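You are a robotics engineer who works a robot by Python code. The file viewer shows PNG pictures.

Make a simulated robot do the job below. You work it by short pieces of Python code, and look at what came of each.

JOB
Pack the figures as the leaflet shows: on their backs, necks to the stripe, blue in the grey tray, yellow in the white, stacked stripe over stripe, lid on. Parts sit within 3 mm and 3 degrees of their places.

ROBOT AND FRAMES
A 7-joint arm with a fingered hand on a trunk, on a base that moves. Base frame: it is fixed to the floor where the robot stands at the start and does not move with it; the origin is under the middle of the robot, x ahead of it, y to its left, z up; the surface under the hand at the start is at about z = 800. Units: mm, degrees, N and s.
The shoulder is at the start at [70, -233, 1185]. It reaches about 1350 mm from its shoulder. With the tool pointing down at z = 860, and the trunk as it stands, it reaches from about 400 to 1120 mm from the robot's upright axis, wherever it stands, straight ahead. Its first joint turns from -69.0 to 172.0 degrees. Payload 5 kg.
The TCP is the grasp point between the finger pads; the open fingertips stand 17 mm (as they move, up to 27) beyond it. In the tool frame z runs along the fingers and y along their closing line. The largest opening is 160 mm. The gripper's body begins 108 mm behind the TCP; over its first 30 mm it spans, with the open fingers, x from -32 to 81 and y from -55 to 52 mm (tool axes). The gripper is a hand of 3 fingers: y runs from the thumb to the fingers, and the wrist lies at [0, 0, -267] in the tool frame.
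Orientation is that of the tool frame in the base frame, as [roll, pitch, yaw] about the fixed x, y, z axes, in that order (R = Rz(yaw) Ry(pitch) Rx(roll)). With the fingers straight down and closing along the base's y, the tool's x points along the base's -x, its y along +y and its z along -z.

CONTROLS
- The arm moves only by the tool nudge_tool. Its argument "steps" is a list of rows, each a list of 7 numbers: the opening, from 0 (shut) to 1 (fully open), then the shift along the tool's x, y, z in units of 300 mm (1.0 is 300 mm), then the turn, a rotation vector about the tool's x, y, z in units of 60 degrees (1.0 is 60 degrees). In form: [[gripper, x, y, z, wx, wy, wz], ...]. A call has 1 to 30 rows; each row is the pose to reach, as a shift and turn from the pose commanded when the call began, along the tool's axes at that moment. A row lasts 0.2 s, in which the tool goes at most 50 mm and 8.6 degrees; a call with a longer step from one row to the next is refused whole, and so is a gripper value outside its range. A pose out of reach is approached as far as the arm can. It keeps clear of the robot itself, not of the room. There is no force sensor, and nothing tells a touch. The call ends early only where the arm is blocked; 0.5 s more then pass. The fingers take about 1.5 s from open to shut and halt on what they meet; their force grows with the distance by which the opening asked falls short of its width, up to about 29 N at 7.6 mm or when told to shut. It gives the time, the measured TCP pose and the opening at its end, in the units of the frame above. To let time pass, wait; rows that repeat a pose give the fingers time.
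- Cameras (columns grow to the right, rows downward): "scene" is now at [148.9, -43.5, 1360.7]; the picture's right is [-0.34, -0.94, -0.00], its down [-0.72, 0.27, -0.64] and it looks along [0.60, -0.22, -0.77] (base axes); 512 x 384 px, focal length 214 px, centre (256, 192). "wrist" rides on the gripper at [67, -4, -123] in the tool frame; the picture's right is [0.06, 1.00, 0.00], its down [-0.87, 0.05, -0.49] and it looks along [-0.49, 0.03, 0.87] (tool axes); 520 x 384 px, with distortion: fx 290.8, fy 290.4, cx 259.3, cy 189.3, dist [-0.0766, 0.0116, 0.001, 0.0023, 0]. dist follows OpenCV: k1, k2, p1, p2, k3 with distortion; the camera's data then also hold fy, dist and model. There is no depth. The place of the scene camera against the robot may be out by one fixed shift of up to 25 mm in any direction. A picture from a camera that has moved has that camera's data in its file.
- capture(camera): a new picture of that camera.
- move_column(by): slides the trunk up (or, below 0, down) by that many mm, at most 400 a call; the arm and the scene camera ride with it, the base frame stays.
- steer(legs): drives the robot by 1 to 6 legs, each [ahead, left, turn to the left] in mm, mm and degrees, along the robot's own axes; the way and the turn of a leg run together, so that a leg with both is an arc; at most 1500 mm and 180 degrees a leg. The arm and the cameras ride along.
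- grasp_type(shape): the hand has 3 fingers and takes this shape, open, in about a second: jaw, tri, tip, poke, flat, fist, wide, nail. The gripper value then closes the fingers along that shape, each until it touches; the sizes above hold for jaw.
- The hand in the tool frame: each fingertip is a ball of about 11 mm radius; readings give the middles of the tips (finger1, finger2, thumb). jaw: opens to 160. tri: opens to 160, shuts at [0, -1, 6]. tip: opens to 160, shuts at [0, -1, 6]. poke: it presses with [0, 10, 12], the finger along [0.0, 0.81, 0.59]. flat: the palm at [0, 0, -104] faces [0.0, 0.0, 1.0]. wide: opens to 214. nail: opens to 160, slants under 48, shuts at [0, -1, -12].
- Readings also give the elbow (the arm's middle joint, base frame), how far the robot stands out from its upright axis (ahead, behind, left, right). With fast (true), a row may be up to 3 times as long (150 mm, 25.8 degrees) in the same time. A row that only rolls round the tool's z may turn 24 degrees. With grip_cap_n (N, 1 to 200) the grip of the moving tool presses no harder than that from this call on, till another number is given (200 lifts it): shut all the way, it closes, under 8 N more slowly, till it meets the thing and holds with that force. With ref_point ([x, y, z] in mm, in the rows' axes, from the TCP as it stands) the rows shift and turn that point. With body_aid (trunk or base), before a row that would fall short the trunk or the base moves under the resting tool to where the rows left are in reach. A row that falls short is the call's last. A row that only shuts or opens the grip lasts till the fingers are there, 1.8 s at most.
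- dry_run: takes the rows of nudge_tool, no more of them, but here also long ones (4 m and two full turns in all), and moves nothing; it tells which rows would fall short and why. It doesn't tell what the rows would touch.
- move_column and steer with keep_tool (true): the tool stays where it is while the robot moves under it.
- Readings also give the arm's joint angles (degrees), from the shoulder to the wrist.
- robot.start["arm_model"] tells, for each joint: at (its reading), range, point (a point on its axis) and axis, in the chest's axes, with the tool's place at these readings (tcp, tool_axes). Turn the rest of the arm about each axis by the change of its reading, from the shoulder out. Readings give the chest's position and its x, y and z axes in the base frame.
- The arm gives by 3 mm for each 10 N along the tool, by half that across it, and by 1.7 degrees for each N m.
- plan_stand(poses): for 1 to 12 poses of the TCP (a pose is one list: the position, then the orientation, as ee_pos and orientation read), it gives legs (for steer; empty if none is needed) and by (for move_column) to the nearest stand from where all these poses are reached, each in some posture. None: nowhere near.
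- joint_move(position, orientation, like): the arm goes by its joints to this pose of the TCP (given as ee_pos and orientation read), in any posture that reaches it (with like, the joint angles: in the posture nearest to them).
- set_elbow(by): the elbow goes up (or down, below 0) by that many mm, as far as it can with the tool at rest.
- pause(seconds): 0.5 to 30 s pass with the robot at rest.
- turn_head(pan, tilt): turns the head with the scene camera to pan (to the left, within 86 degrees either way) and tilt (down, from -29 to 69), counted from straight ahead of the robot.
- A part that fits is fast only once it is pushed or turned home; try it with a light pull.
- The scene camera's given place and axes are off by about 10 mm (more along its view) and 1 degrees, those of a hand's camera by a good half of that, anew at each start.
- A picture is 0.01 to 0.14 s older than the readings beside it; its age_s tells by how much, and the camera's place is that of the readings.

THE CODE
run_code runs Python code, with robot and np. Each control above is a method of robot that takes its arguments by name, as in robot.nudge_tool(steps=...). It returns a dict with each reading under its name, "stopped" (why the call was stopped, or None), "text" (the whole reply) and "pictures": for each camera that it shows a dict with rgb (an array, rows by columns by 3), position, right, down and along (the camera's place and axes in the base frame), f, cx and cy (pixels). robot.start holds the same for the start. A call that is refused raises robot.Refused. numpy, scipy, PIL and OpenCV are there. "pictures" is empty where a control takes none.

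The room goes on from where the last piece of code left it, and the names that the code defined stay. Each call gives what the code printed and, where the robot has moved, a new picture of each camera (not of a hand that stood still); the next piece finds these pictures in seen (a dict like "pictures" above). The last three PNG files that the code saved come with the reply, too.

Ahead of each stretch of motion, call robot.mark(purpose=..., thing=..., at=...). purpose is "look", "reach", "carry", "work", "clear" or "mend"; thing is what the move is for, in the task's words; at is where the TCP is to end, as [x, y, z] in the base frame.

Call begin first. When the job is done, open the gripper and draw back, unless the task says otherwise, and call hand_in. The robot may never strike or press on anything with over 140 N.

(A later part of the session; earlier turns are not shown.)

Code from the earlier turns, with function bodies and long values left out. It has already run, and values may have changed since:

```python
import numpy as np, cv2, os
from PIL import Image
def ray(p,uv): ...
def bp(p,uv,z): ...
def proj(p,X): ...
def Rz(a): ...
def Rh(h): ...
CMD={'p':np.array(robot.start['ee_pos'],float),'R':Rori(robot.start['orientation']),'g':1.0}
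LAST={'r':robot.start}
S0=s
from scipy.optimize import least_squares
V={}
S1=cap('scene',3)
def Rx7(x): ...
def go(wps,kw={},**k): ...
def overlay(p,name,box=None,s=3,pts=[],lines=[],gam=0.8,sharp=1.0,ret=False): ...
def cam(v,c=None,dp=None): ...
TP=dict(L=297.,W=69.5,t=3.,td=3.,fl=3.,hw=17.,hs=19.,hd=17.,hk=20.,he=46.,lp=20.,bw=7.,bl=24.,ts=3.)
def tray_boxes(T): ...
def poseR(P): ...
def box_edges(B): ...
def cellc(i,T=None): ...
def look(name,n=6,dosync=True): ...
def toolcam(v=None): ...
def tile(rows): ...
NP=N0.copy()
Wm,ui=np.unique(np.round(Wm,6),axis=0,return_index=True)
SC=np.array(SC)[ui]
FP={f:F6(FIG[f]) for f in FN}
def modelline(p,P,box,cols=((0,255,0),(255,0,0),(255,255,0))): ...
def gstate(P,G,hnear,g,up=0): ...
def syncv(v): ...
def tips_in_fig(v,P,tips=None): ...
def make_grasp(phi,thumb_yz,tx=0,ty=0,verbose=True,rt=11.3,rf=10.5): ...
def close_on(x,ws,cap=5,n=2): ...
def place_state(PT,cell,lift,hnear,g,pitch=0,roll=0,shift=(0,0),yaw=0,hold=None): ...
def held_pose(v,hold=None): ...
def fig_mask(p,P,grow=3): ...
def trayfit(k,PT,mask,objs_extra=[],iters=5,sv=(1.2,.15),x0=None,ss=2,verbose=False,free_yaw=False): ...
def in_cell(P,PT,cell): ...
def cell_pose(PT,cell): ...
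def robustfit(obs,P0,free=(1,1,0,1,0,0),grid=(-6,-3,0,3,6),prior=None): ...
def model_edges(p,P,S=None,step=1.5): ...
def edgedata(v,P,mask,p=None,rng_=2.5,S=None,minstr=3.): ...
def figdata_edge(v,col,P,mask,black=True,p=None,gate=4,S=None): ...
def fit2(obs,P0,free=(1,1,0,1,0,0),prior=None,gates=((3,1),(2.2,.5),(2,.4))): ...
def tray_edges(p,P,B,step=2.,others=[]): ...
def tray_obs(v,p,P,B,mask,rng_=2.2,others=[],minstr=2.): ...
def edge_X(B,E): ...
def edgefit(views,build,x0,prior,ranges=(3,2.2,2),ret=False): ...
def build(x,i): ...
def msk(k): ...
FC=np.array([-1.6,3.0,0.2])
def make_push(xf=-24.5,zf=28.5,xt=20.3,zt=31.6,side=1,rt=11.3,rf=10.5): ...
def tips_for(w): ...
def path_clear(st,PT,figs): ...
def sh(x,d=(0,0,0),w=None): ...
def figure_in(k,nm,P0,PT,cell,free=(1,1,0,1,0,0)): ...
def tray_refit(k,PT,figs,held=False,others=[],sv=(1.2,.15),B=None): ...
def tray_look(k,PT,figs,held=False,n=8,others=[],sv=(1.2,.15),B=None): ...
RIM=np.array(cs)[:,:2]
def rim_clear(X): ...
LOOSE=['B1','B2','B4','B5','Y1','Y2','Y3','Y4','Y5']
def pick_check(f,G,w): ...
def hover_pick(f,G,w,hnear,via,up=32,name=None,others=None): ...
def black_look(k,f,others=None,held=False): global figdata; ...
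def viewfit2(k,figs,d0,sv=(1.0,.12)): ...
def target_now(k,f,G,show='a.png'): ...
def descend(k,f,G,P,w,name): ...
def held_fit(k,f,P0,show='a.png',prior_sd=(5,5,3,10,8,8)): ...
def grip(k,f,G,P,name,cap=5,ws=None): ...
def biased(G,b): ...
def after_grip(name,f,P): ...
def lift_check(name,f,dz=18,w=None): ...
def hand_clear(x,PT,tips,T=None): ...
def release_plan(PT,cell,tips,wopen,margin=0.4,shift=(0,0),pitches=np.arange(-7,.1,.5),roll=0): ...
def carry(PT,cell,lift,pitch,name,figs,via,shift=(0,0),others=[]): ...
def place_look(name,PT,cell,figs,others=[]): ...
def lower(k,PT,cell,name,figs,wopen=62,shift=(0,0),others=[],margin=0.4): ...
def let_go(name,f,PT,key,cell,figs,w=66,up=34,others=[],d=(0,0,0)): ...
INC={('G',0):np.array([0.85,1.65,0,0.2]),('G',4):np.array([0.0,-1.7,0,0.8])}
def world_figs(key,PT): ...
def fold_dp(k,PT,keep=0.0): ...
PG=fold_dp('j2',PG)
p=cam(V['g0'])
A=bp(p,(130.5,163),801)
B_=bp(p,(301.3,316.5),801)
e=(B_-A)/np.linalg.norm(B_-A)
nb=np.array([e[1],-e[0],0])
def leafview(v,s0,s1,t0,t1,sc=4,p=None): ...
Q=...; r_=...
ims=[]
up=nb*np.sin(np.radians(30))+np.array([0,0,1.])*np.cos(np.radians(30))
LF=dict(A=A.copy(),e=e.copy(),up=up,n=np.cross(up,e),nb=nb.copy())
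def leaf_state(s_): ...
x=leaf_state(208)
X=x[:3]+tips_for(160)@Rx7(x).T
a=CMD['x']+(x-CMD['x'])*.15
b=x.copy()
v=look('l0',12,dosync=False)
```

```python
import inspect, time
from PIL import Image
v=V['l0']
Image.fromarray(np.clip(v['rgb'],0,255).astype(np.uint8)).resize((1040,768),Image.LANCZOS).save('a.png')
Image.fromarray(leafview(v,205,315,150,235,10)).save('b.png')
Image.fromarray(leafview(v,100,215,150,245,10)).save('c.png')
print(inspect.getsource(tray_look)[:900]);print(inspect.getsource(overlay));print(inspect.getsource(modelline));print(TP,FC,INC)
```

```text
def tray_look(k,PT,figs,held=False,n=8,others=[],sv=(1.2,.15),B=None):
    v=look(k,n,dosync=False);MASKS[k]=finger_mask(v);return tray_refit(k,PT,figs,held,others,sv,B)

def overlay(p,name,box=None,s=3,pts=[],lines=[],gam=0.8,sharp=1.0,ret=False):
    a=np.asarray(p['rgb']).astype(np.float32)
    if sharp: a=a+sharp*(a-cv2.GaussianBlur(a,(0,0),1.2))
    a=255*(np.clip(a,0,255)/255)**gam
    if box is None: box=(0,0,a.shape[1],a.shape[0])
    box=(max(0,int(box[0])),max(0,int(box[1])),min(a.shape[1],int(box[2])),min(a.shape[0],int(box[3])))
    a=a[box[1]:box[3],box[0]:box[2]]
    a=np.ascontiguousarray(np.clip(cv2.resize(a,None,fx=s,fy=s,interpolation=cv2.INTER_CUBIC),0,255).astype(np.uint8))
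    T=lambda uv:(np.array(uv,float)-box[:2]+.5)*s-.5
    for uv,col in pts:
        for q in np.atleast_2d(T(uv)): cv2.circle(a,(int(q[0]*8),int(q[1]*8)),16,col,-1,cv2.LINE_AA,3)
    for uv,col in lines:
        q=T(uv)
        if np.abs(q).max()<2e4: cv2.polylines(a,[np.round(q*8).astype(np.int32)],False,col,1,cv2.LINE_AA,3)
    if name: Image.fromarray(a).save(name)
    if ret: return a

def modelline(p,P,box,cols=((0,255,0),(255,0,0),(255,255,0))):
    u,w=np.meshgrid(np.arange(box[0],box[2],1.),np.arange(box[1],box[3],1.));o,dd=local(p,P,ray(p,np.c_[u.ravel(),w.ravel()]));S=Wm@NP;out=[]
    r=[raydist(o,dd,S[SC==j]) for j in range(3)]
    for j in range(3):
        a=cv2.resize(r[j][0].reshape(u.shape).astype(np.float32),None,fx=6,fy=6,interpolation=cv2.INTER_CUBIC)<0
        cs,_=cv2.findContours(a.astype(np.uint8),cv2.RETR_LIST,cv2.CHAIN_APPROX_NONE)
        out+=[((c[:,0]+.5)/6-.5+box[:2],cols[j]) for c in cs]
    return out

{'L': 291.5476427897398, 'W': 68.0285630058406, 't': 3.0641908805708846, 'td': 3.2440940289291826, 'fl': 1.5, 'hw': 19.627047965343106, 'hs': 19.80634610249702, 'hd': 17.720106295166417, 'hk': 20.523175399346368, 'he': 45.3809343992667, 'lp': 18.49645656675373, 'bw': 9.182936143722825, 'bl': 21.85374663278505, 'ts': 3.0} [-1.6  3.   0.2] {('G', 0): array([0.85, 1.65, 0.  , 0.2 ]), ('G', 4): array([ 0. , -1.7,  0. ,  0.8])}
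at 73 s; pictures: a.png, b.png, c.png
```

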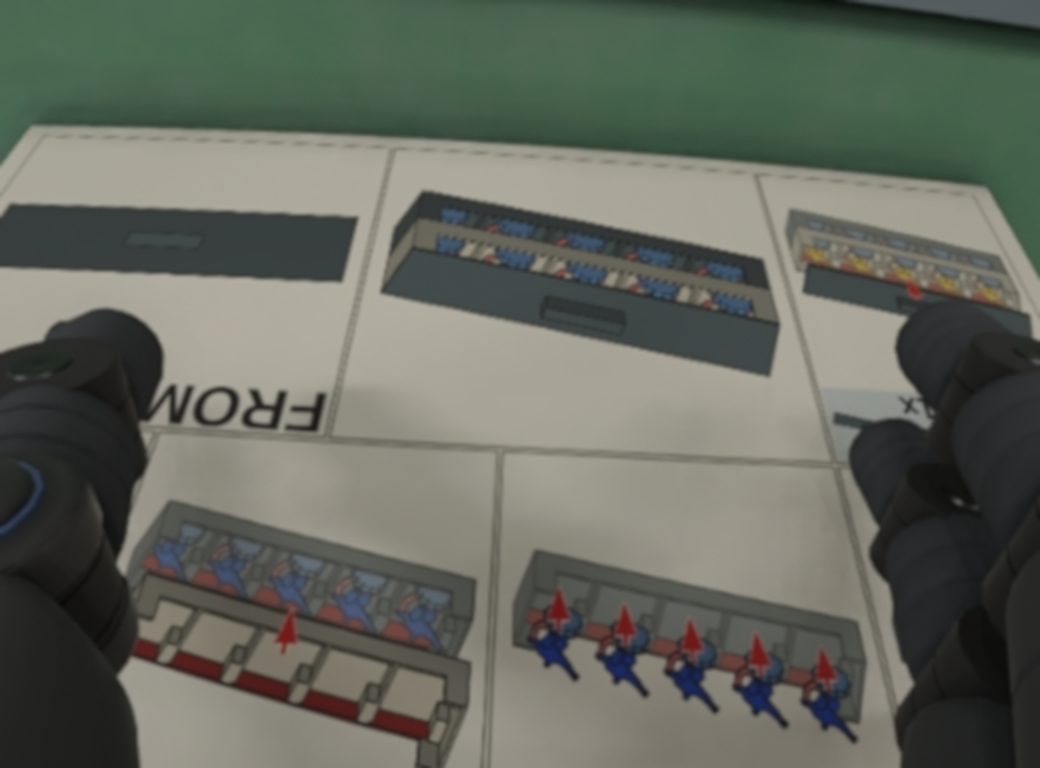

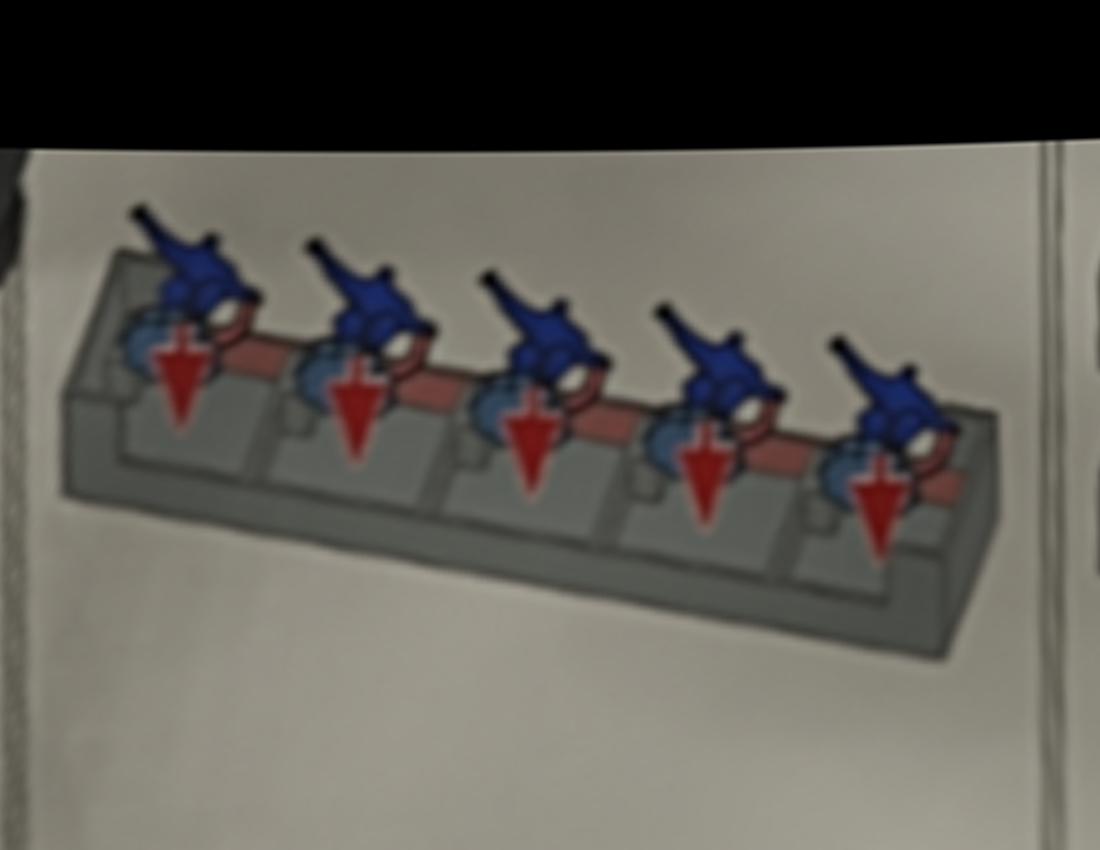

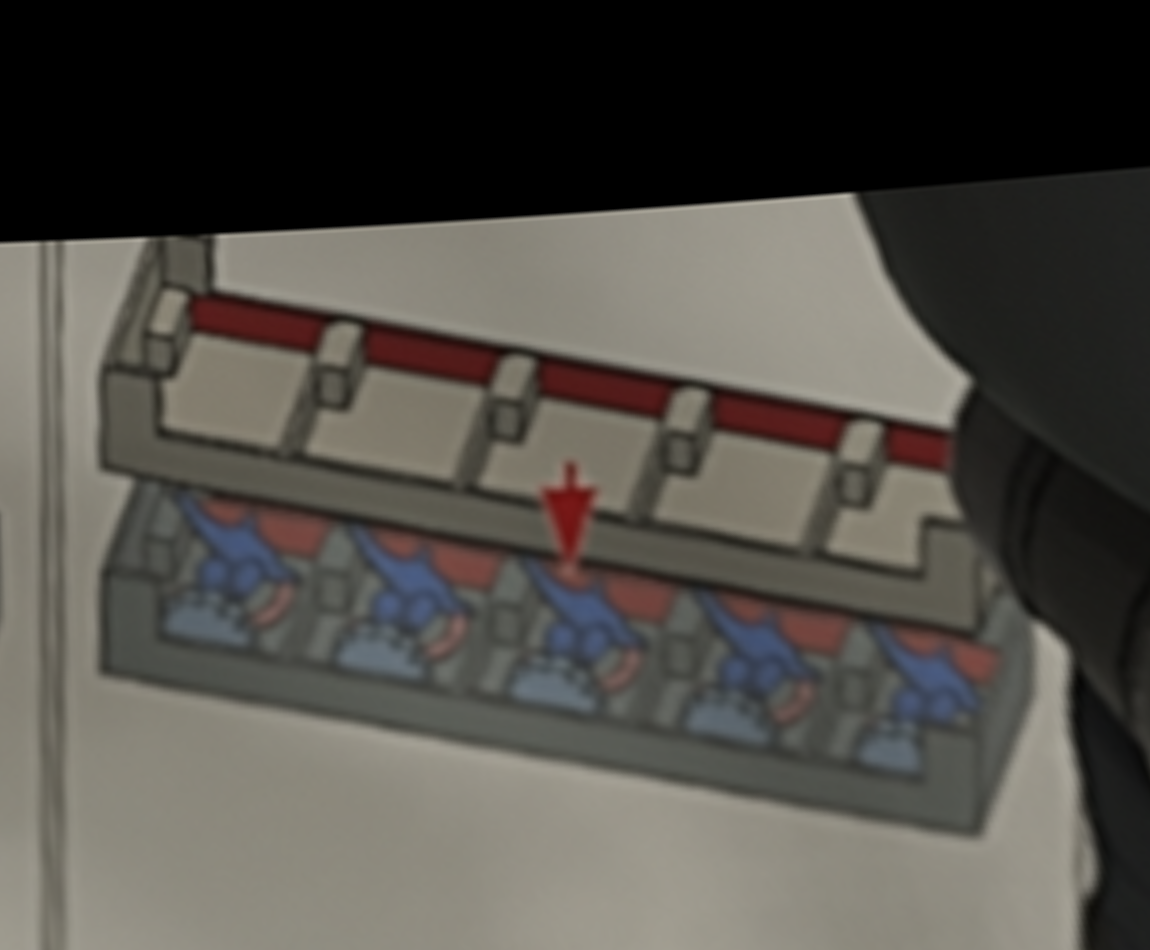

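```python
def ortho(a,X):
    az,el=np.radians(a[:2]);X=np.atleast_2d(X)
    r=np.array([np.sin(az),-np.cos(az),0]);f=np.array([np.cos(az),np.sin(az),0]);up=f*np.sin(el)+np.array([0,0,1])*np.cos(el)
    q=np.c_[X@r,-X@up]*a[2];q=np.c_[q[:,0]+a[5]*q[:,1],q[:,1]*(1+a[9])+a[6]*q[:,0]]/(1+q@a[7:9]*1e-3)[:,None]
    return q+a[3:5]
L2,W2,he=TP['L']/2,TP['W']/2,TP['he']
def fitortho(pts):
    X=np.array([p[0] for p in pts],float);U=np.array([p[1] for p in pts],float)
    f=lambda a:np.r_[(ortho(a,X)-U).ravel(),a[5:7]/.01,a[7:9]/.03,a[9]/.015]
    s=least_squares(f,[14,45,3.1,530,480,0,0,0,0,0]);print(np.round(s.x,3),np.round(s.fun,1));return s.x
a2=fitortho([((-W2,L2,0),(63,496)),((-W2,-L2,0),(945,661)),((-W2,L2,he),(63,398)),((-W2,-L2,he),(947,556)),((W2,L2,he),(118,250)),((W2,-L2,he),(997,413)),((W2,-L2,0),(999,516))])
a3=fitortho([((-W2,L2,0),(103,670)),((-W2,-L2,0),(980,836)),((-W2,L2,he),(103,571)),((-W2,-L2,he),(981,733)),((W2,-L2,0),(1033,690)),((-W2,L2-18.5,19.6),(160,637)),((-W2,-L2+18.5,19.6),(923,781))])
S=Wm@NP
def draw(im,a,dz,cells,edges=True):
    im=im.copy()
    if edges:
        for p_,q_ in box_edges(tray_boxes(TP)):
            u=ortho(a,[p_,q_]);cv2.line(im,tuple(np.round(u[0]).astype(int)),tuple(np.round(u[1]).astype(int)),(255,255,0),1,cv2.LINE_AA)
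    for c in cells:
        for j,col in enumerate(((0,255,0),(255,0,0),(255,255,255))):
            m=np.zeros(im.shape[:2],np.uint8)
            for s_ in S[SC==j]:
                u=ortho(a,s_[:3]+cellc(c)-FC+[0,0,dz])[0];cv2.circle(m,(int(u[0]*8),int(u[1]*8)),int(s_[3]*a[2]*8),1,-1,8,3)
            cs,_=cv2.findContours(m,cv2.RETR_LIST,cv2.CHAIN_APPROX_NONE);cv2.drawContours(im,cs,-1,col,1)
    return im
i2=leafview(v,205,315,150,235,10);i3=leafview(v,100,215,150,245,10)
print(ortho(a2,np.array([20,23,30])+cellc(2)-FC))
dz=(ortho(a2,np.array([20,23,30])+cellc(2)-FC)[0,1]-278)/2.25
g=lambda im:(255*(im/255.)**.7).astype(np.uint8)
Image.fromarray(draw(g(i2),a2,dz,range(5),False)[170:680,40:1030]).resize((1485,765),Image.LANCZOS).save('a.png')
Image.fromarray(draw(g(i3),a3,0,range(5),False)[440:860,80:1060]).resize((1470,630),Image.LANCZOS).save('b.png')
Image.fromarray(draw(g(i3),a3,0,[],True)[440:860,80:1060]).resize((1470,630),Image.LANCZOS).save('c.png')
```

```text
[ 1.44670e+01  4.43430e+01  3.12600e+00  5.30986e+02  5.06335e+02
 -1.00000e-03  2.00000e-03  2.00000e-03 -1.20000e-02  8.00000e-03] [-0.2  1.6  0.9 -0.8  0.5 -2.6 -1.4  1.7 -0.4  1.   1.   0.  -0.5 -0.9
 -0.1  0.2  0.1 -0.4  0.5]
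[ 1.43190e+01  4.46290e+01  3.10600e+00  5.64882e+02  6.80130e+02
 -1.00000e-03  6.00000e-03 -1.60000e-02  0.00000e+00  6.00000e-03] [ 0.6  0.4  0.  -0.7  0.7 -0.7 -0.8  0.7  0.2  0.  -1.5  0.4  0.7 -0.1
 -0.1  0.6 -0.5  0.   0.4]
[[487.55137294 378.84101099]]
at 73 s; pictures: a.png, b.png, c.png
```

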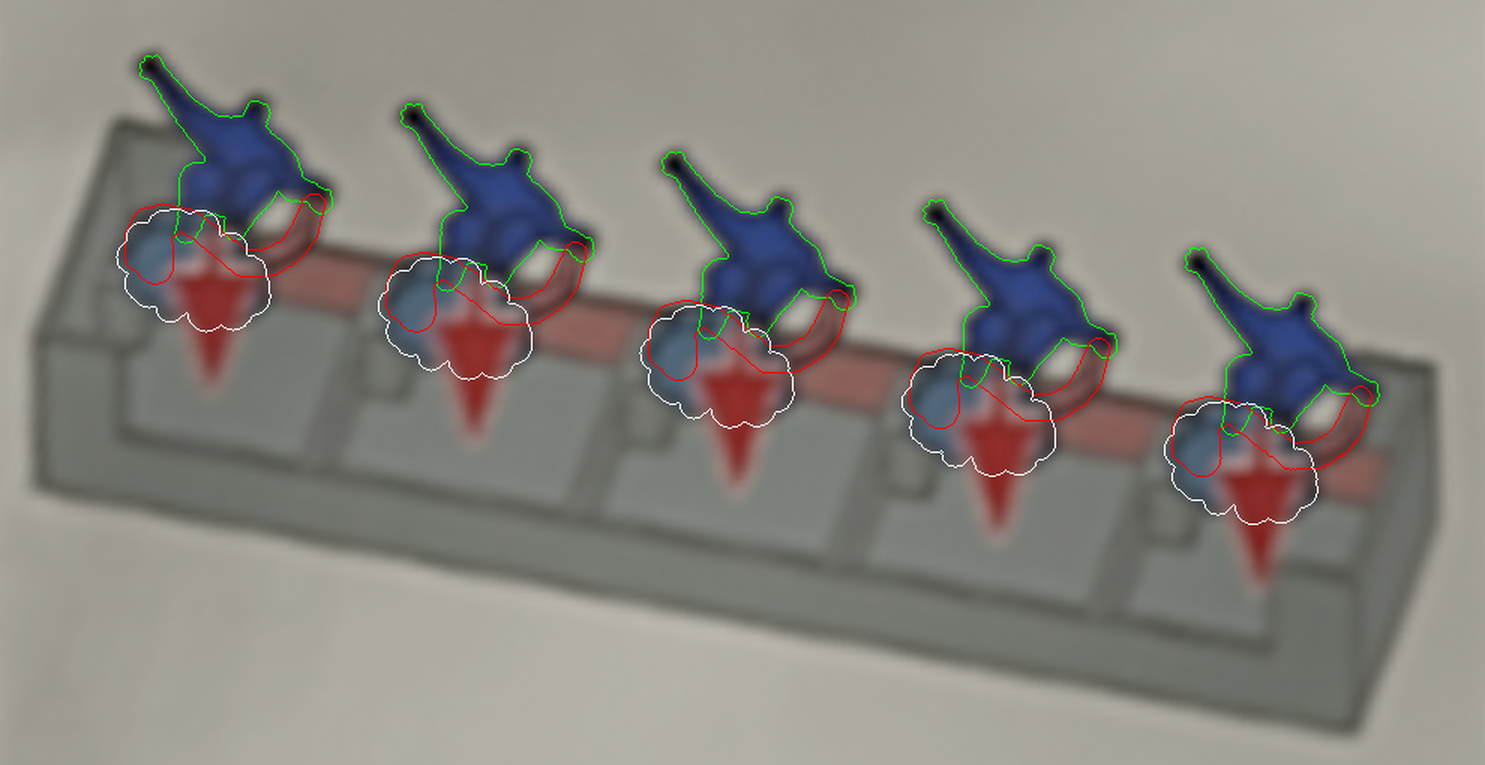

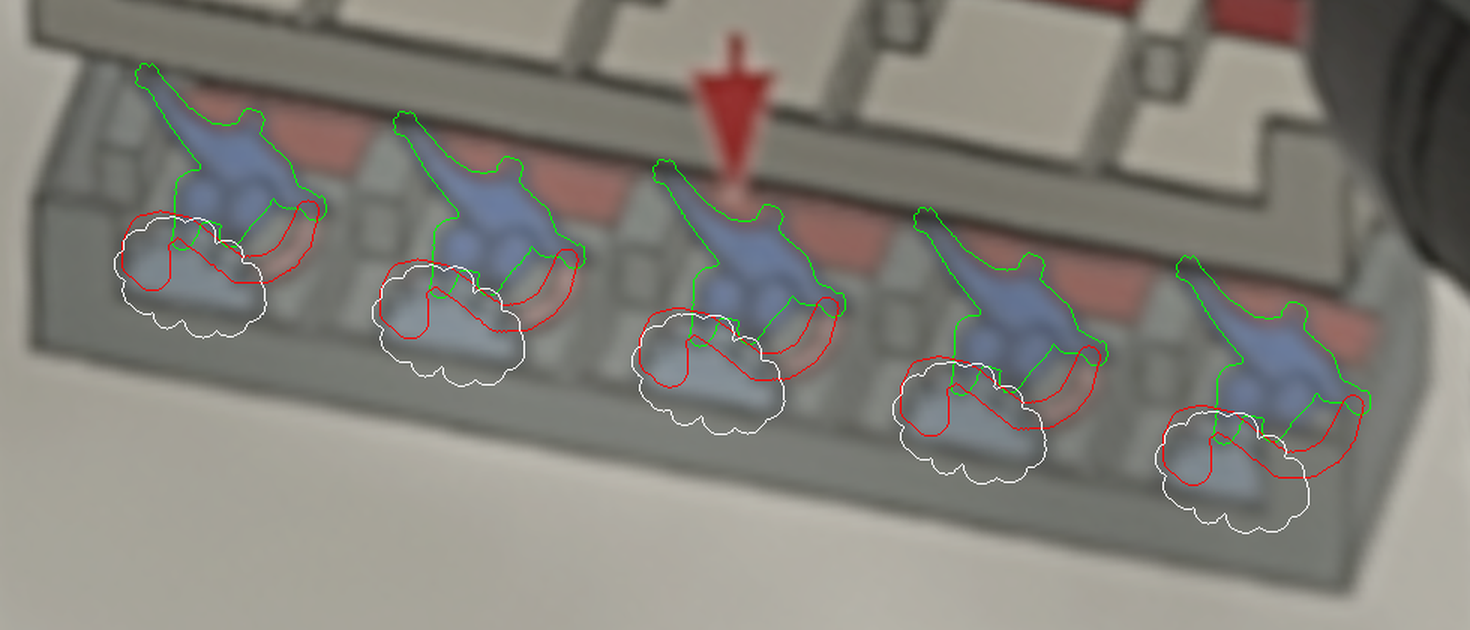

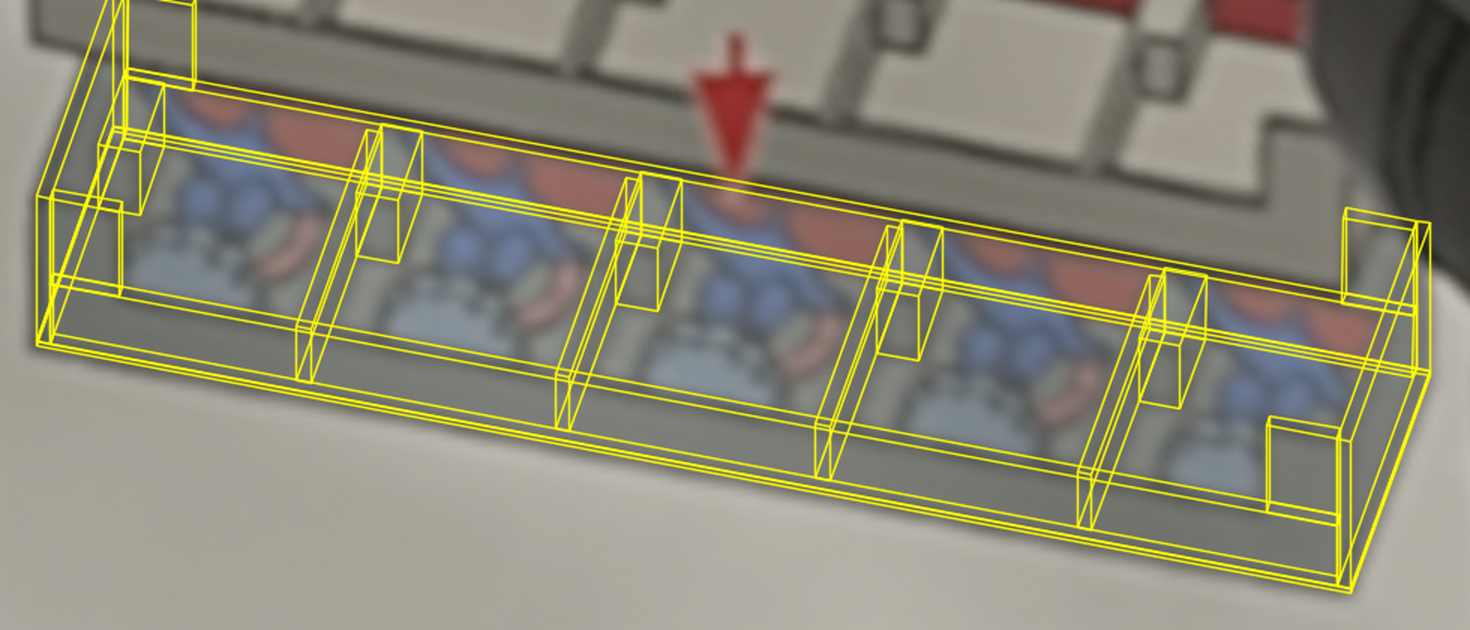

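```python
for phi in (87,88,89,90,91):
    for tx in (-5,-7,-8.5):
        make_grasp(phi,(0.1,19.3),tx=tx)
print()
make_grasp(101.5,(0.3,19.3),tx=-6.3)
GM=make_grasp(89,(0.1,19.3),tx=-6.5)
for f in LOOSE: print(f,np.round(FP[f],1),pick_check(f,biased(GM,2.2),66))
print(RIM);print(CMD['x'],LAST['r']['joint angles'],LAST['r'].keys())
```

```text
phi 87 w 53.0 gaps [0. 0.] balls [[-38.5, -11.0, 24.6], [-36.9, 19.0, 24.6], [36.9, 0.1, 19.3]] nt [ 0.98 -0.12  0.17] nf [[-0.96, -0.23, 0.17], [-0.89, 0.44, 0.1]]
phi 87 w 52.7 gaps [0.2 0. ] balls [[-37.9, -11.0, 27.2], [-36.4, 19.0, 27.2], [36.9, 0.1, 19.3]] nt [ 0.98 -0.12  0.17] nf [[-0.94, -0.31, 0.14], [-0.85, 0.44, 0.28]]
phi 87 w 52.4 gaps [0.  0.2] balls [[-37.3, -11.0, 29.1], [-35.8, 18.9, 29.1], [36.9, 0.1, 19.3]] nt [ 0.98 -0.12  0.17] nf [[-0.91, -0.31, 0.27], [-0.8, 0.44, 0.41]]
phi 88 w 53.3 gaps [0.4 0. ] balls [[-38.5, -12.3, 24.6], [-37.4, 17.7, 24.6], [36.9, 0.1, 19.3]] nt [ 0.98 -0.12  0.17] nf [[-0.92, -0.32, 0.22], [-0.93, 0.35, 0.1]]
phi 88 w 52.9 gaps [0.6 0. ] balls [[-37.9, -12.3, 27.2], [-36.9, 17.7, 27.2], [36.9, 0.1, 19.3]] nt [ 0.98 -0.12  0.17] nf [[-0.9, -0.4, 0.13], [-0.89, 0.35, 0.29]]
phi 88 w 52.4 gaps [0.4 0. ] balls [[-37.2, -12.3, 29.1], [-36.1, 17.7, 29.1], [36.9, 0.1, 19.3]] nt [ 0.98 -0.12  0.17] nf [[-0.87, -0.4, 0.27], [-0.84, 0.35, 0.42]]
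phi 89 w 53.4 gaps [0.9 0. ] balls [[-38.4, -13.6, 24.7], [-37.8, 16.4, 24.7], [36.9, 0.1, 19.3]] nt [ 0.98 -0.12  0.17] nf [[-0.87, -0.42, 0.26], [-0.96, 0.26, 0.1]]
phi 89 w 53.1 gaps [1.2 0. ] balls [[-37.8, -13.6, 27.2], [-37.3, 16.4, 27.2], [36.9, 0.1, 19.3]] nt [ 0.98 -0.12  0.17] nf [[-0.86, -0.5, 0.13], [-0.92, 0.26, 0.29]]
phi 89 w 52.6 gaps [1. 0.] balls [[-37.1, -13.6, 29.1], [-36.6, 16.4, 29.1], [36.9, 0.1, 19.3]] nt [ 0.98 -0.12  0.17] nf [[-0.83, -0.5, 0.26], [-0.87, 0.26, 0.42]]
phi 90 w 53.4 gaps [1. 0.] balls [[-38.1, -14.9, 24.7], [-38.1, 15.1, 24.7], [36.9, 0.1, 19.3]] nt [ 0.98 -0.12  0.17] nf [[-0.9, -0.29, 0.34], [-0.98, 0.17, 0.1]]
phi 90 w 53.0 gaps [1.7 0. ] balls [[-37.6, -14.9, 27.2], [-37.6, 15.1, 27.2], [36.9, 0.1, 19.3]] nt [ 0.98 -0.12  0.17] nf [[-0.81, -0.29, 0.52], [-0.94, 0.17, 0.29]]
phi 90 w 52.6 gaps [1.6 0. ] balls [[-36.9, -14.9, 29.1], [-36.9, 15.1, 29.1], [36.9, 0.1, 19.3]] nt [ 0.98 -0.12  0.17] nf [[-0.77, -0.59, 0.26], [-0.89, 0.17, 0.42]]
phi 91 w 53.5 gaps [1.3 0. ] balls [[-37.9, -16.2, 24.7], [-38.5, 13.8, 24.7], [36.9, 0.1, 19.3]] nt [ 0.98 -0.12  0.17] nf [[-0.86, -0.38, 0.34], [-0.96, 0.22, 0.17]]
phi 91 w 53.0 gaps [1.9 0. ] balls [[-37.3, -16.2, 27.2], [-37.8, 13.8, 27.2], [36.9, 0.1, 19.3]] nt [ 0.98 -0.12  0.17] nf [[-0.77, -0.38, 0.51], [-0.96, 0.07, 0.29]]
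phi 91 w 52.5 gaps [2.3 0. ] balls [[-36.5, -16.2, 29.1], [-37.1, 13.8, 29.1], [36.9, 0.1, 19.3]] nt [ 0.98 -0.12  0.17] nf [[-0.69, -0.68, 0.25], [-0.9, 0.07, 0.42]]

phi 101.5 w 52.7 gaps [inf  0.] balls [[-32.9, -29.2, 26.3], [-38.8, 0.2, 26.3], [36.9, 0.3, 19.3]] nt [ 0.98 -0.1   0.17] nf [None, [-1.0, -0.0, 0.0]]
phi 89 w 53.2 gaps [1.2 0. ] balls [[-38.0, -13.6, 26.6], [-37.5, 16.4, 26.6], [36.9, 0.1, 19.3]] nt [ 0.98 -0.12  0.17] nf [[-0.8, -0.48, 0.35], [-0.94, 0.26, 0.24]]
B2 [ 451.2 -389.9  802.    46.8    0.     0. ] ('h 136', 'rim', [89.4, 103.7, 108.9], 'nb', [26.5, 13.0, 46.0])
B4 [ 361.9 -352.7  802.   -59.8    0.     0. ] ('h 29', 'rim', [-0.4, -0.4, 69.1], 'nb', [44.8, 38.8, 20.6])
B5 [ 366.8 -451.6  802.  -108.9    0.     0. ] ('h -20', 'rim', [72.5, 98.2, 14.2], 'nb', [17.9, 16.5, 63.6])
Y1 [ 582.6 -385.1  802.   -66.2    0.     0. ] ('h 23', 'rim', [55.7, 27.6, -8.9], 'nb', [74.5, 84.5, 52.5])
Y2 [ 507.4 -449.6  802.   -33.7    0.     0. ] ('h 55', 'rim', [67.8, 76.2, -9.2], 'nb', [13.5, 10.5, 61.3])
Y3 [ 486.5 -251.8  802.   -48.3    0.     0. ] ('h 41', 'rim', [-0.4, -0.4, 42.2], 'nb', [34.7, 62.0, 50.4])
Y4 [ 422.8 -298.2  802.  -123.6    0.     0. ] ('h -35', 'rim', [3.8, 29.5, 37.3], 'nb', [13.2, 6.9, 5.9])
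Y5 [ 298.8 -399.6  802.  -116.8    0.     0. ] ('h -28', 'rim', [0.5, 22.8, 0.6], 'nb', [21.6, 7.9, 57.5])
[[ 502.84454286 -178.6517708 ]
 [ 665.92358852 -376.09443182]
 [ 406.08264731 -585.46474134]
 [ 228.20874957 -406.81041226]]
[ 1.03506570e+03 -8.46207497e+01  9.57379540e+02 -4.75000000e+01
  0.00000000e+00  0.00000000e+00  1.00000000e+00] [-38.4, 132.1, 12.8, 83.0, -59.7, 35.2, 69.6] dict_keys(['stopped', 'text', 't', 'ee_pos', 'orientation', 'width', 'shape', 'fingertips', 'joint angles', 'elbow', "joints allow a turn about the tool's z of", 'trunk travel left (down, up)', 'robot x, y, heading', 'stands out', 'chest position', 'chest axes', 'head pan, tilt', 'pictures'])
at 73 s; pictures: none, as the robot has not moved
```

```python
GM=make_grasp(87,(0.1,19.3),tx=-6);GMb=biased(GM,2.2)
v=hover_pick('B5',GMb,66,-40,[(0.35,957),(0.88,905)],name='k0')
P=target_now('k0','B5',GMb)
```

```text
phi 87 w 52.9 gaps [0.1 0. ] balls [[-38.2, -11.0, 25.9], [-36.7, 19.0, 25.9], [36.9, 0.1, 19.3]] nt [ 0.98 -0.12  0.17] nf [[-0.93, -0.28, 0.23], [-0.88, 0.44, 0.19]]
t 78.4 cmd [ 3.6954e+02 -4.5025e+02  8.6233e+02 -2.1870e+01 -6.0000e+00 -0.0000e+00
  4.1000e-01] err [ 1.96 -3.15  2.87  0.28 -0.1  -0.1 ] w 66.5 q [26.5, 124.2, -83.9, 80.2, -41.5, 43.5, -2.8]
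k0 settled [372.04, -452.93, 863.52, -21.6, -5.99, -0.08] err [2.5, -2.68, 1.19, 0.27, 0.01, -0.08] tips [[15.0, 43.5, 6.1], [-15.0, 43.0, 6.7], [0.0, -44.6, 4.0]]
figs ['B4', 'B5', 'Y2'] dp [-1.9, 0.19, 0.1, -0.04, -0.06, 0.1]
B5 moved [0.0, -0.0, -0.0] 321 0.16 free [0.4, 0.1, -0.3, 0.3, 0.6, 0.7] tcp off [2.1, 1.4, 33.3] turn [0.1, -0.0, 0.4]
at 78 s; pictures: scene, wrist, a.png
```

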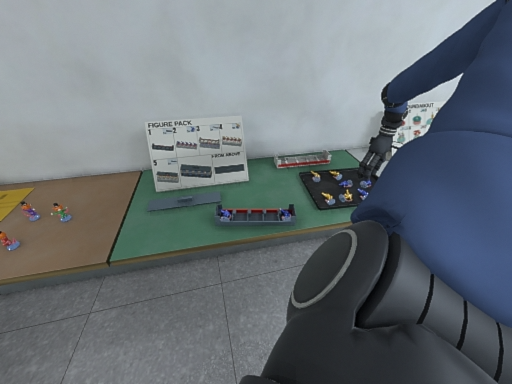

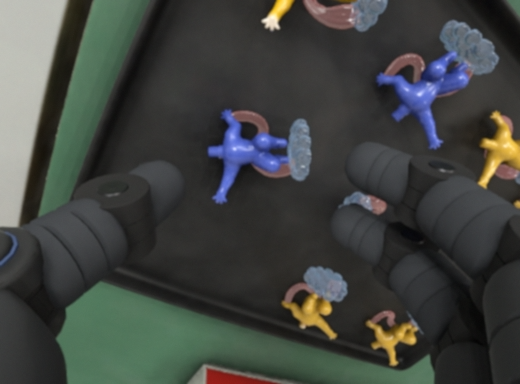

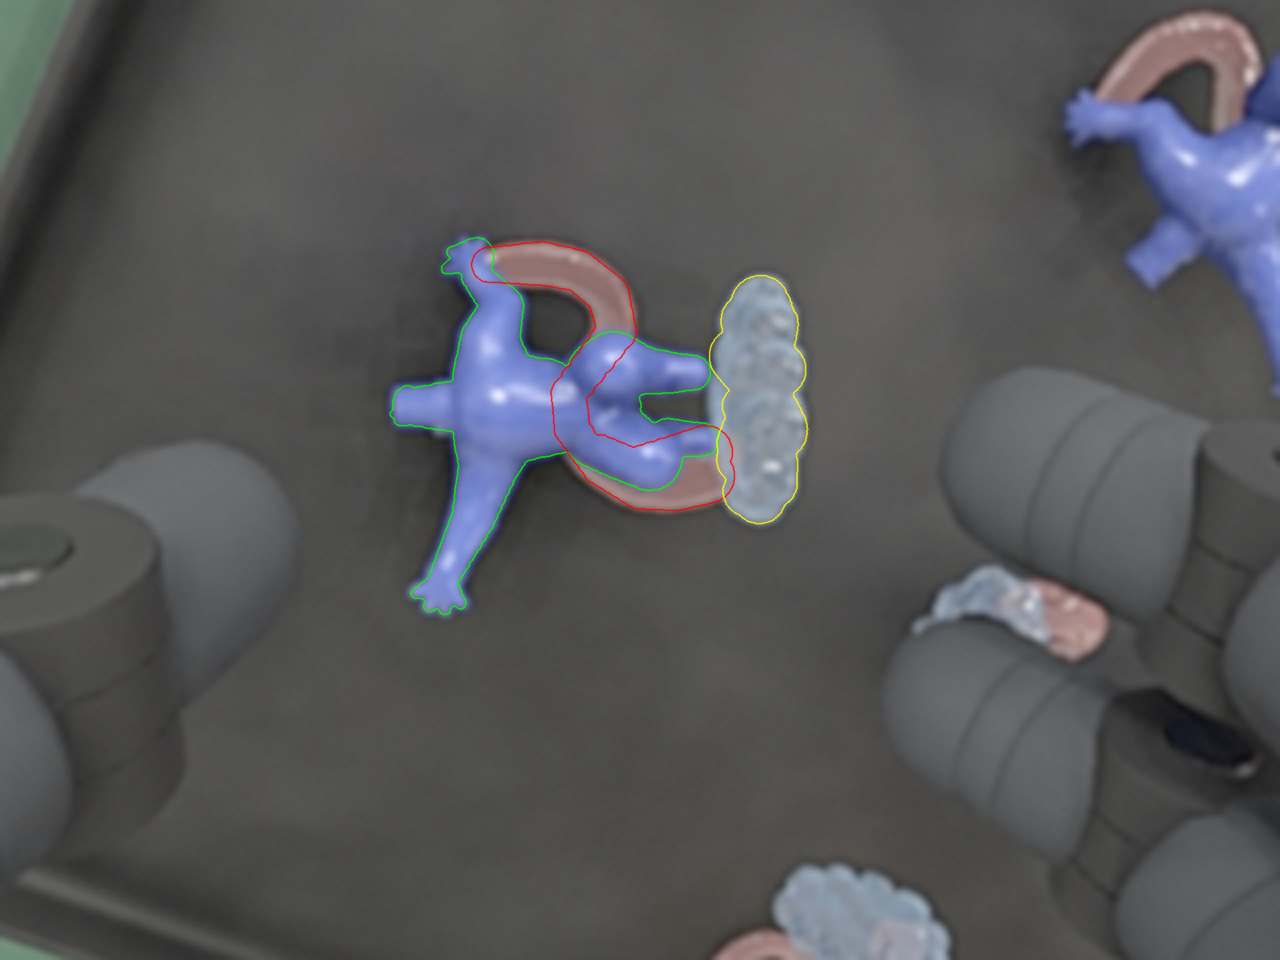

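```python
P=descend('k0','B5',GMb,P,66,'k1');print(np.round(tips_in_fig(V['k1'],P),1))
```

```text
t 79.8 cmd [ 3.6955e+02 -4.5028e+02  8.3033e+02 -2.1870e+01 -6.0000e+00 -0.0000e+00
  4.1000e-01] err [ 2.45 -1.12  0.87  0.28 -0.1  -0.1 ] w 66.5 q [28.1, 122.3, -86.0, 80.3, -40.0, 41.4, -2.0]
k1 settled [372.44, -450.33, 830.15, -21.5, -6.12, -0.07] err [2.89, -0.06, -0.18, 0.37, -0.12, -0.07] tips [[15.0, 43.5, 6.1], [-15.0, 43.0, 6.7], [0.0, -44.6, 4.0]]
figs ['B4', 'B5', 'Y2'] dp [-2.49, 0.02, -0.21, -0.08, -0.03, 0.05]
B5 moved [0.0, -0.0, 0.0] 371 0.21 free [0.5, 0.2, -0.3, 0.5, 0.8, 1.0] tcp off [-0.1, 0.4, -0.4] turn [0.1, 0.1, 0.4]
[[-46.7 -10.4  26.4]
 [-44.9  19.5  25.8]
 [ 41.7   0.6  19.3]]
at 80 s; pictures: scene, wrist, a.png
```

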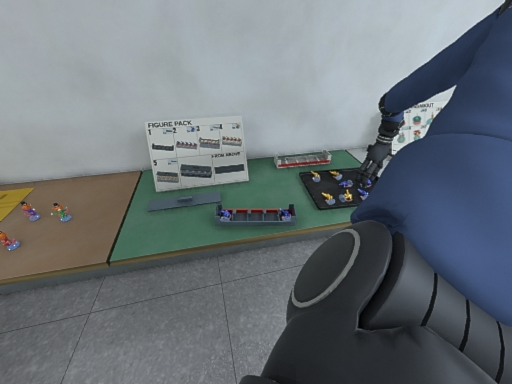

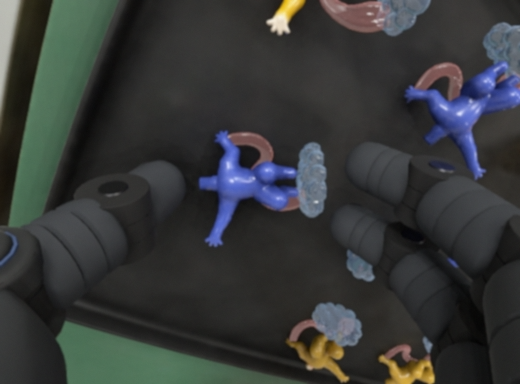

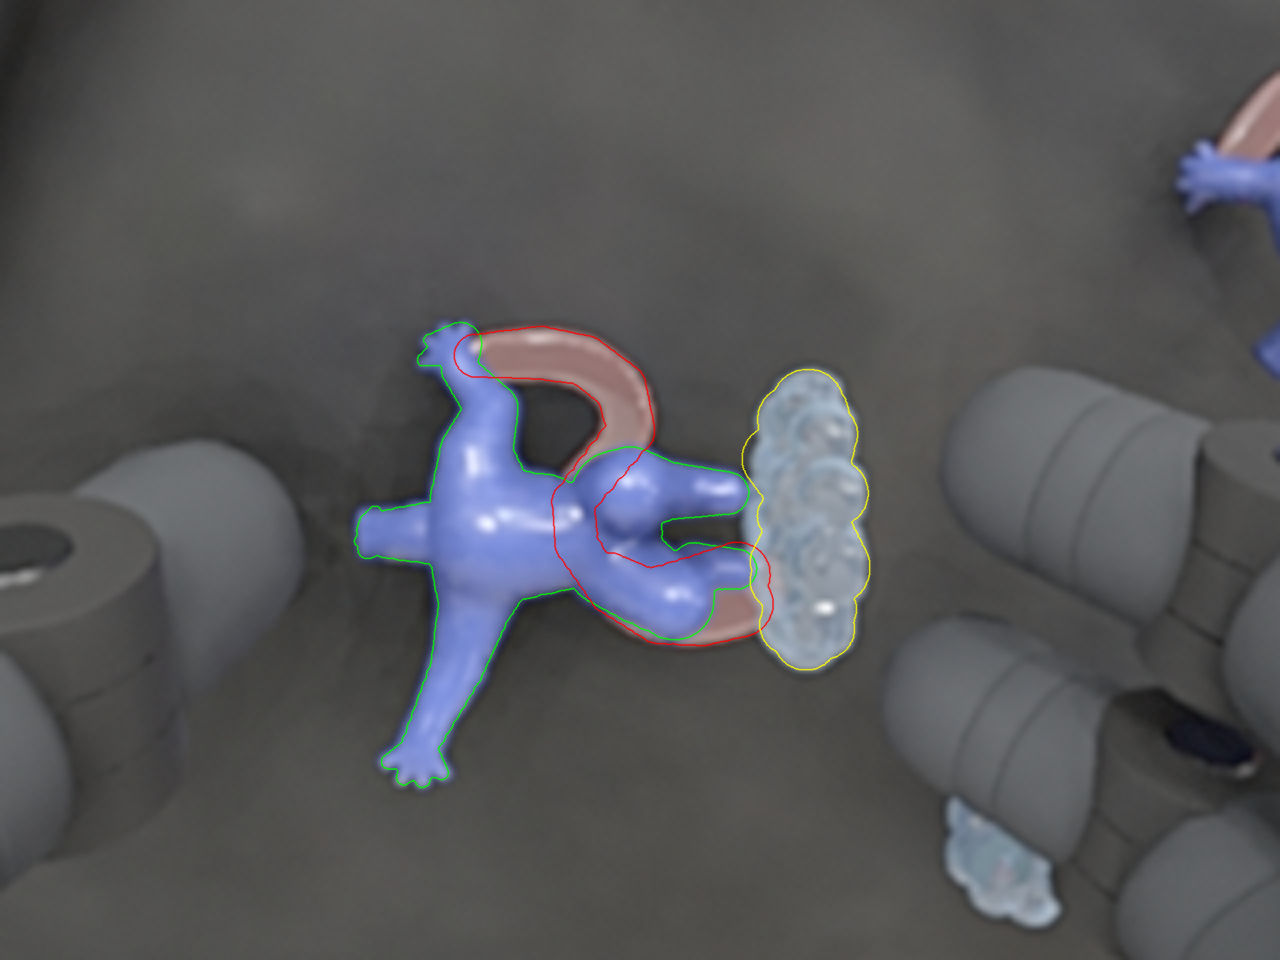

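```python
syncv(V['k1']);x=gstate(P,GMb,CMD['x'][3],66/160)
close_on(x,[62.7,59.5,56.3,53.1,49.9,46.7,43.5,43.5])
Pg=after_grip('k2','B5',P)
```

```text
t 82.1 cmd [ 3.6955e+02 -4.5027e+02  8.3033e+02 -2.1840e+01 -6.0000e+00  0.0000e+00
  2.7000e-01] err [ 2.05 -1.43  0.97 -0.37  0.2   0.3 ] w 48.7 q [27.9, 122.3, -85.8, 80.4, -40.4, 41.1, -1.5]
[[15.7, 35.2, 6.0], [-15.0, 35.5, 6.5], [0.0, -36.5, 5.6]]
k2 settled [371.33, -450.77, 830.22, -22.17, -5.7, 0.28] err [1.77, -0.51, -0.1, -0.33, 0.3, 0.28] tips [[15.7, 35.2, 6.0], [-15.0, 35.5, 6.5], [0.0, -36.5, 5.6]]
d [-1.8, 0.3, -0.1, -0.3, 0.6, 2.2] 336 0.18 tips in fig [[-37.6, -11.7, 24.8], [-36.3, 18.9, 23.9], [34.7, 0.1, 20.6]] t [ 1.7 -3.2 28.3]
at 82 s; pictures: scene, wrist, a.png
```

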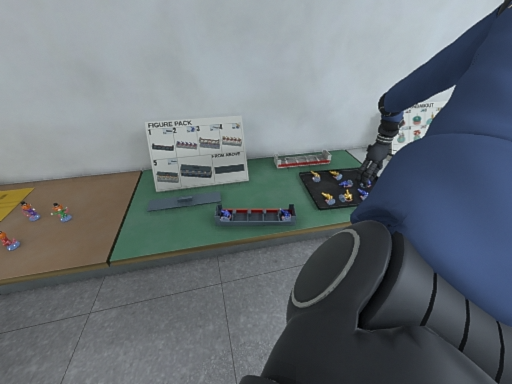

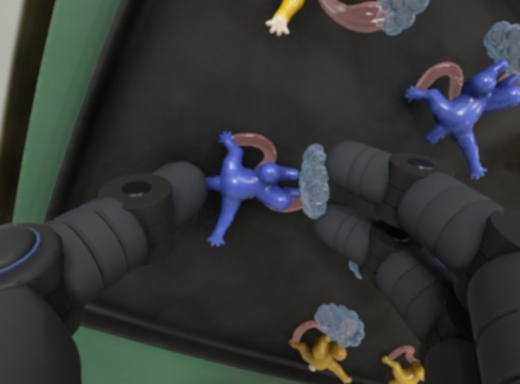

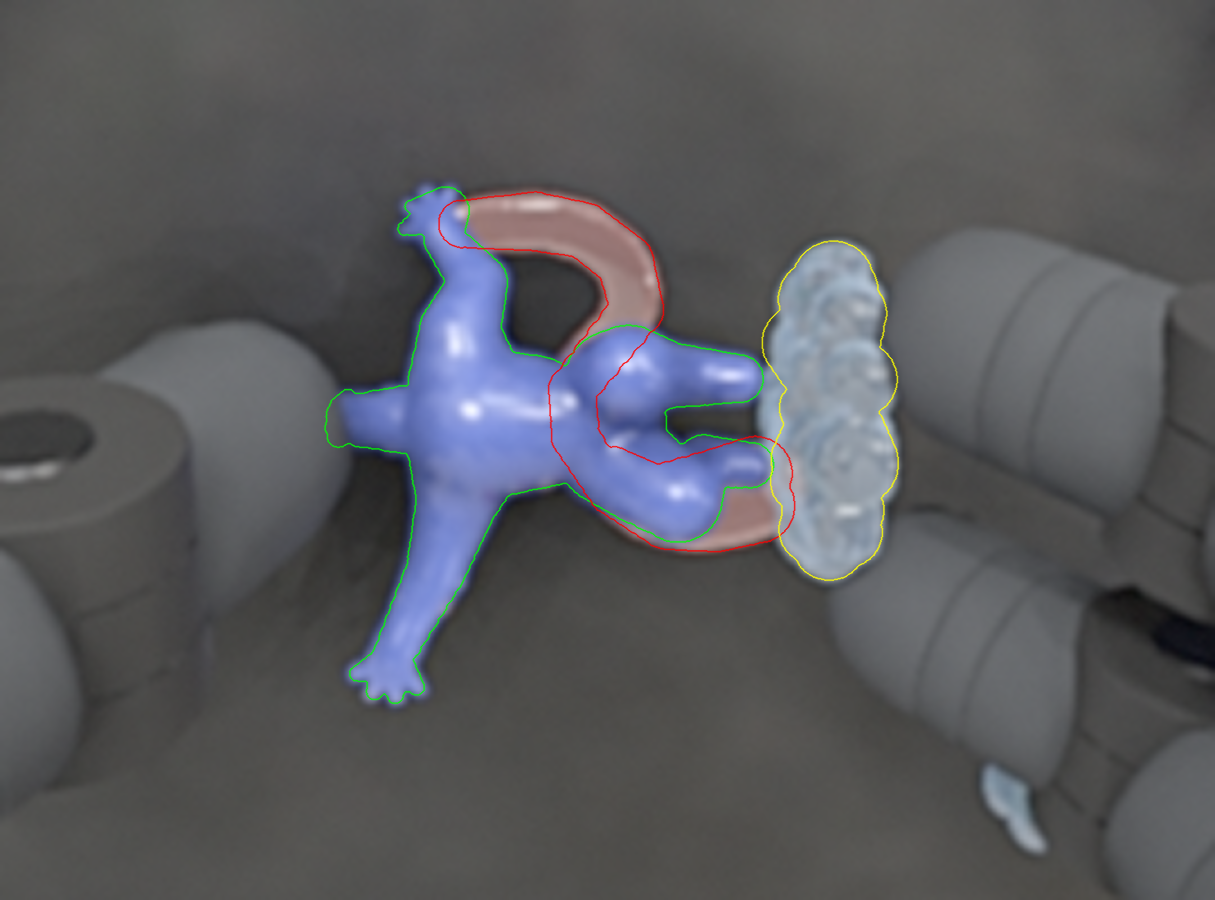

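```python
xt=place_state(PG,1,52,30,39/160,pitch=-5)
robot.mark(purpose='carry',thing='blue figure',at=[float(q) for q in xt[:3]-[0,0,45]])
Ph=lift_check('k3','B5',dz=22,w=39)
for wo in (60,62,66):
    release_plan(PG,1,V['k3']['tips'],wo,margin=1.0)
```

```text
t 83.5 cmd [ 3.6955e+02 -4.5027e+02  8.5233e+02 -2.1840e+01 -6.0000e+00  0.0000e+00
  2.4000e-01] err [ 2.75  0.57  1.77 -0.37  0.2   0.3 ] w 48.7 q [26.9, 123.7, -84.4, 80.7, -41.3, 42.3, -1.9]
[[15.7, 35.2, 6.0], [-15.0, 35.5, 6.5], [0.0, -36.5, 5.6]]
k3 settled [371.67, -450.01, 852.23, -22.17, -5.78, 0.29] err [2.11, 0.26, -0.09, -0.33, 0.22, 0.29] tips [[15.7, 35.2, 6.0], [-15.0, 35.5, 6.5], [0.0, -36.5, 5.6]]
d [0.1, -0.2, 0.1, -0.2, 0.1, -0.2] 336 0.21 tips in fig [[-37.6, -11.7, 24.8], [-36.4, 19.0, 23.9], [34.7, 0.4, 20.3]] t [ 1.8 -3.3 28.2]
release lift 8.6 pitch -4.0 drops [7.  8.7]
release lift 8.6 pitch -4.0 drops [7.  8.7]
release lift 8.6 pitch -4.0 drops [7.  8.7]
at 84 s; pictures: scene, wrist, a.png
```

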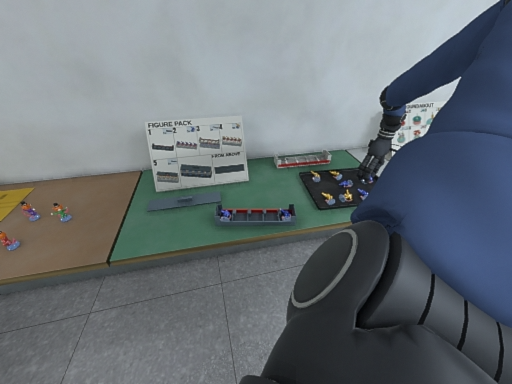

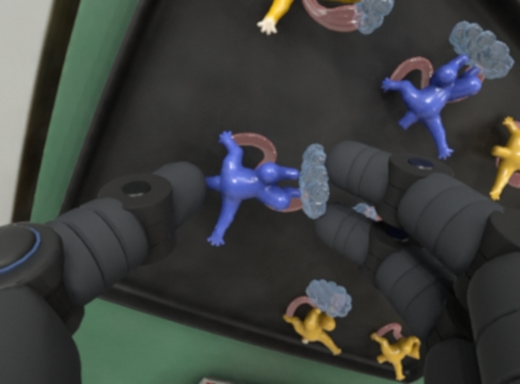

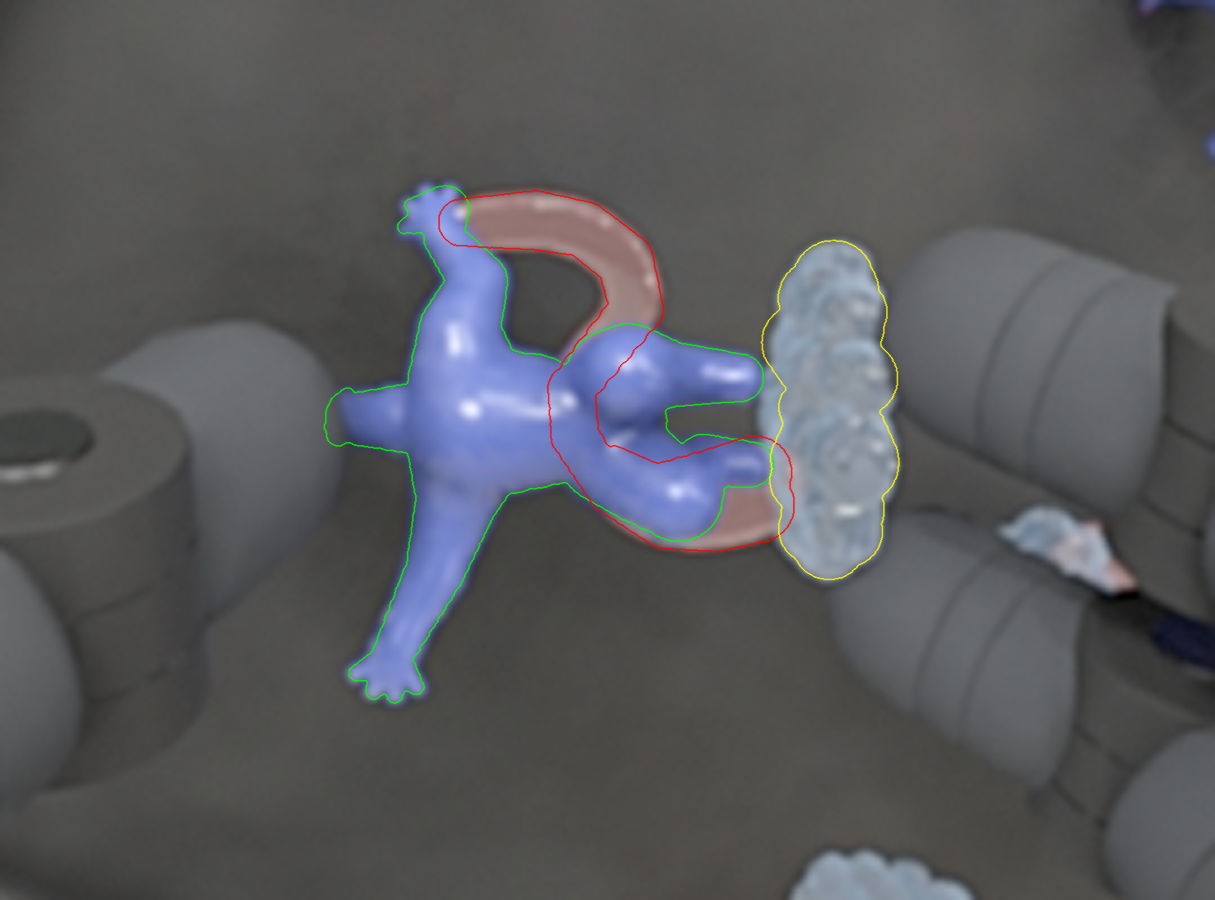

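```python
LOOSE.remove('B5')
figs=world_figs('G',PG)
v=carry(PG,1,46,-4,'k4',figs,[(0.04,893),(0.5,915),(0.93,905)])
```

```text
t 87.9 cmd [ 6.4579e+02 -2.5040e+01  8.8148e+02  2.7620e+01  2.9000e-01  6.5000e-01
  2.4000e-01] err [ 6.31 -3.36 -0.98 -0.62 -0.09  0.15] w 48.6 q [9.4, 128.3, -37.4, 131.3, -48.2, 13.0, 3.3]
k4 settled [653.72, -27.08, 880.44, 27.03, 0.21, 0.66] err [7.93, -2.04, -1.04, -0.6, -0.09, 0.01] tips [[15.7, 35.2, 6.0], [-15.0, 35.5, 6.5], [0.0, -36.5, 5.6]]
dp [-1.59, 0.53, -0.27, 0.01, 0.11, -0.18] 604 0.2
d [-0.3, 0.2, -0.5, 0.6, -0.1, 1.5] 333 0.28 tips in fig [[-38.0, -11.5, 24.3], [-36.5, 19.1, 23.5], [34.4, -0.2, 21.8]] t [ 1.6 -3.  28.7]
in cell [4.2, 4.8, 44.2, -0.2, -0.2, -2.4] tips clear [37.9 37.  37.6]
at 88 s; pictures: scene, wrist, a.png
```

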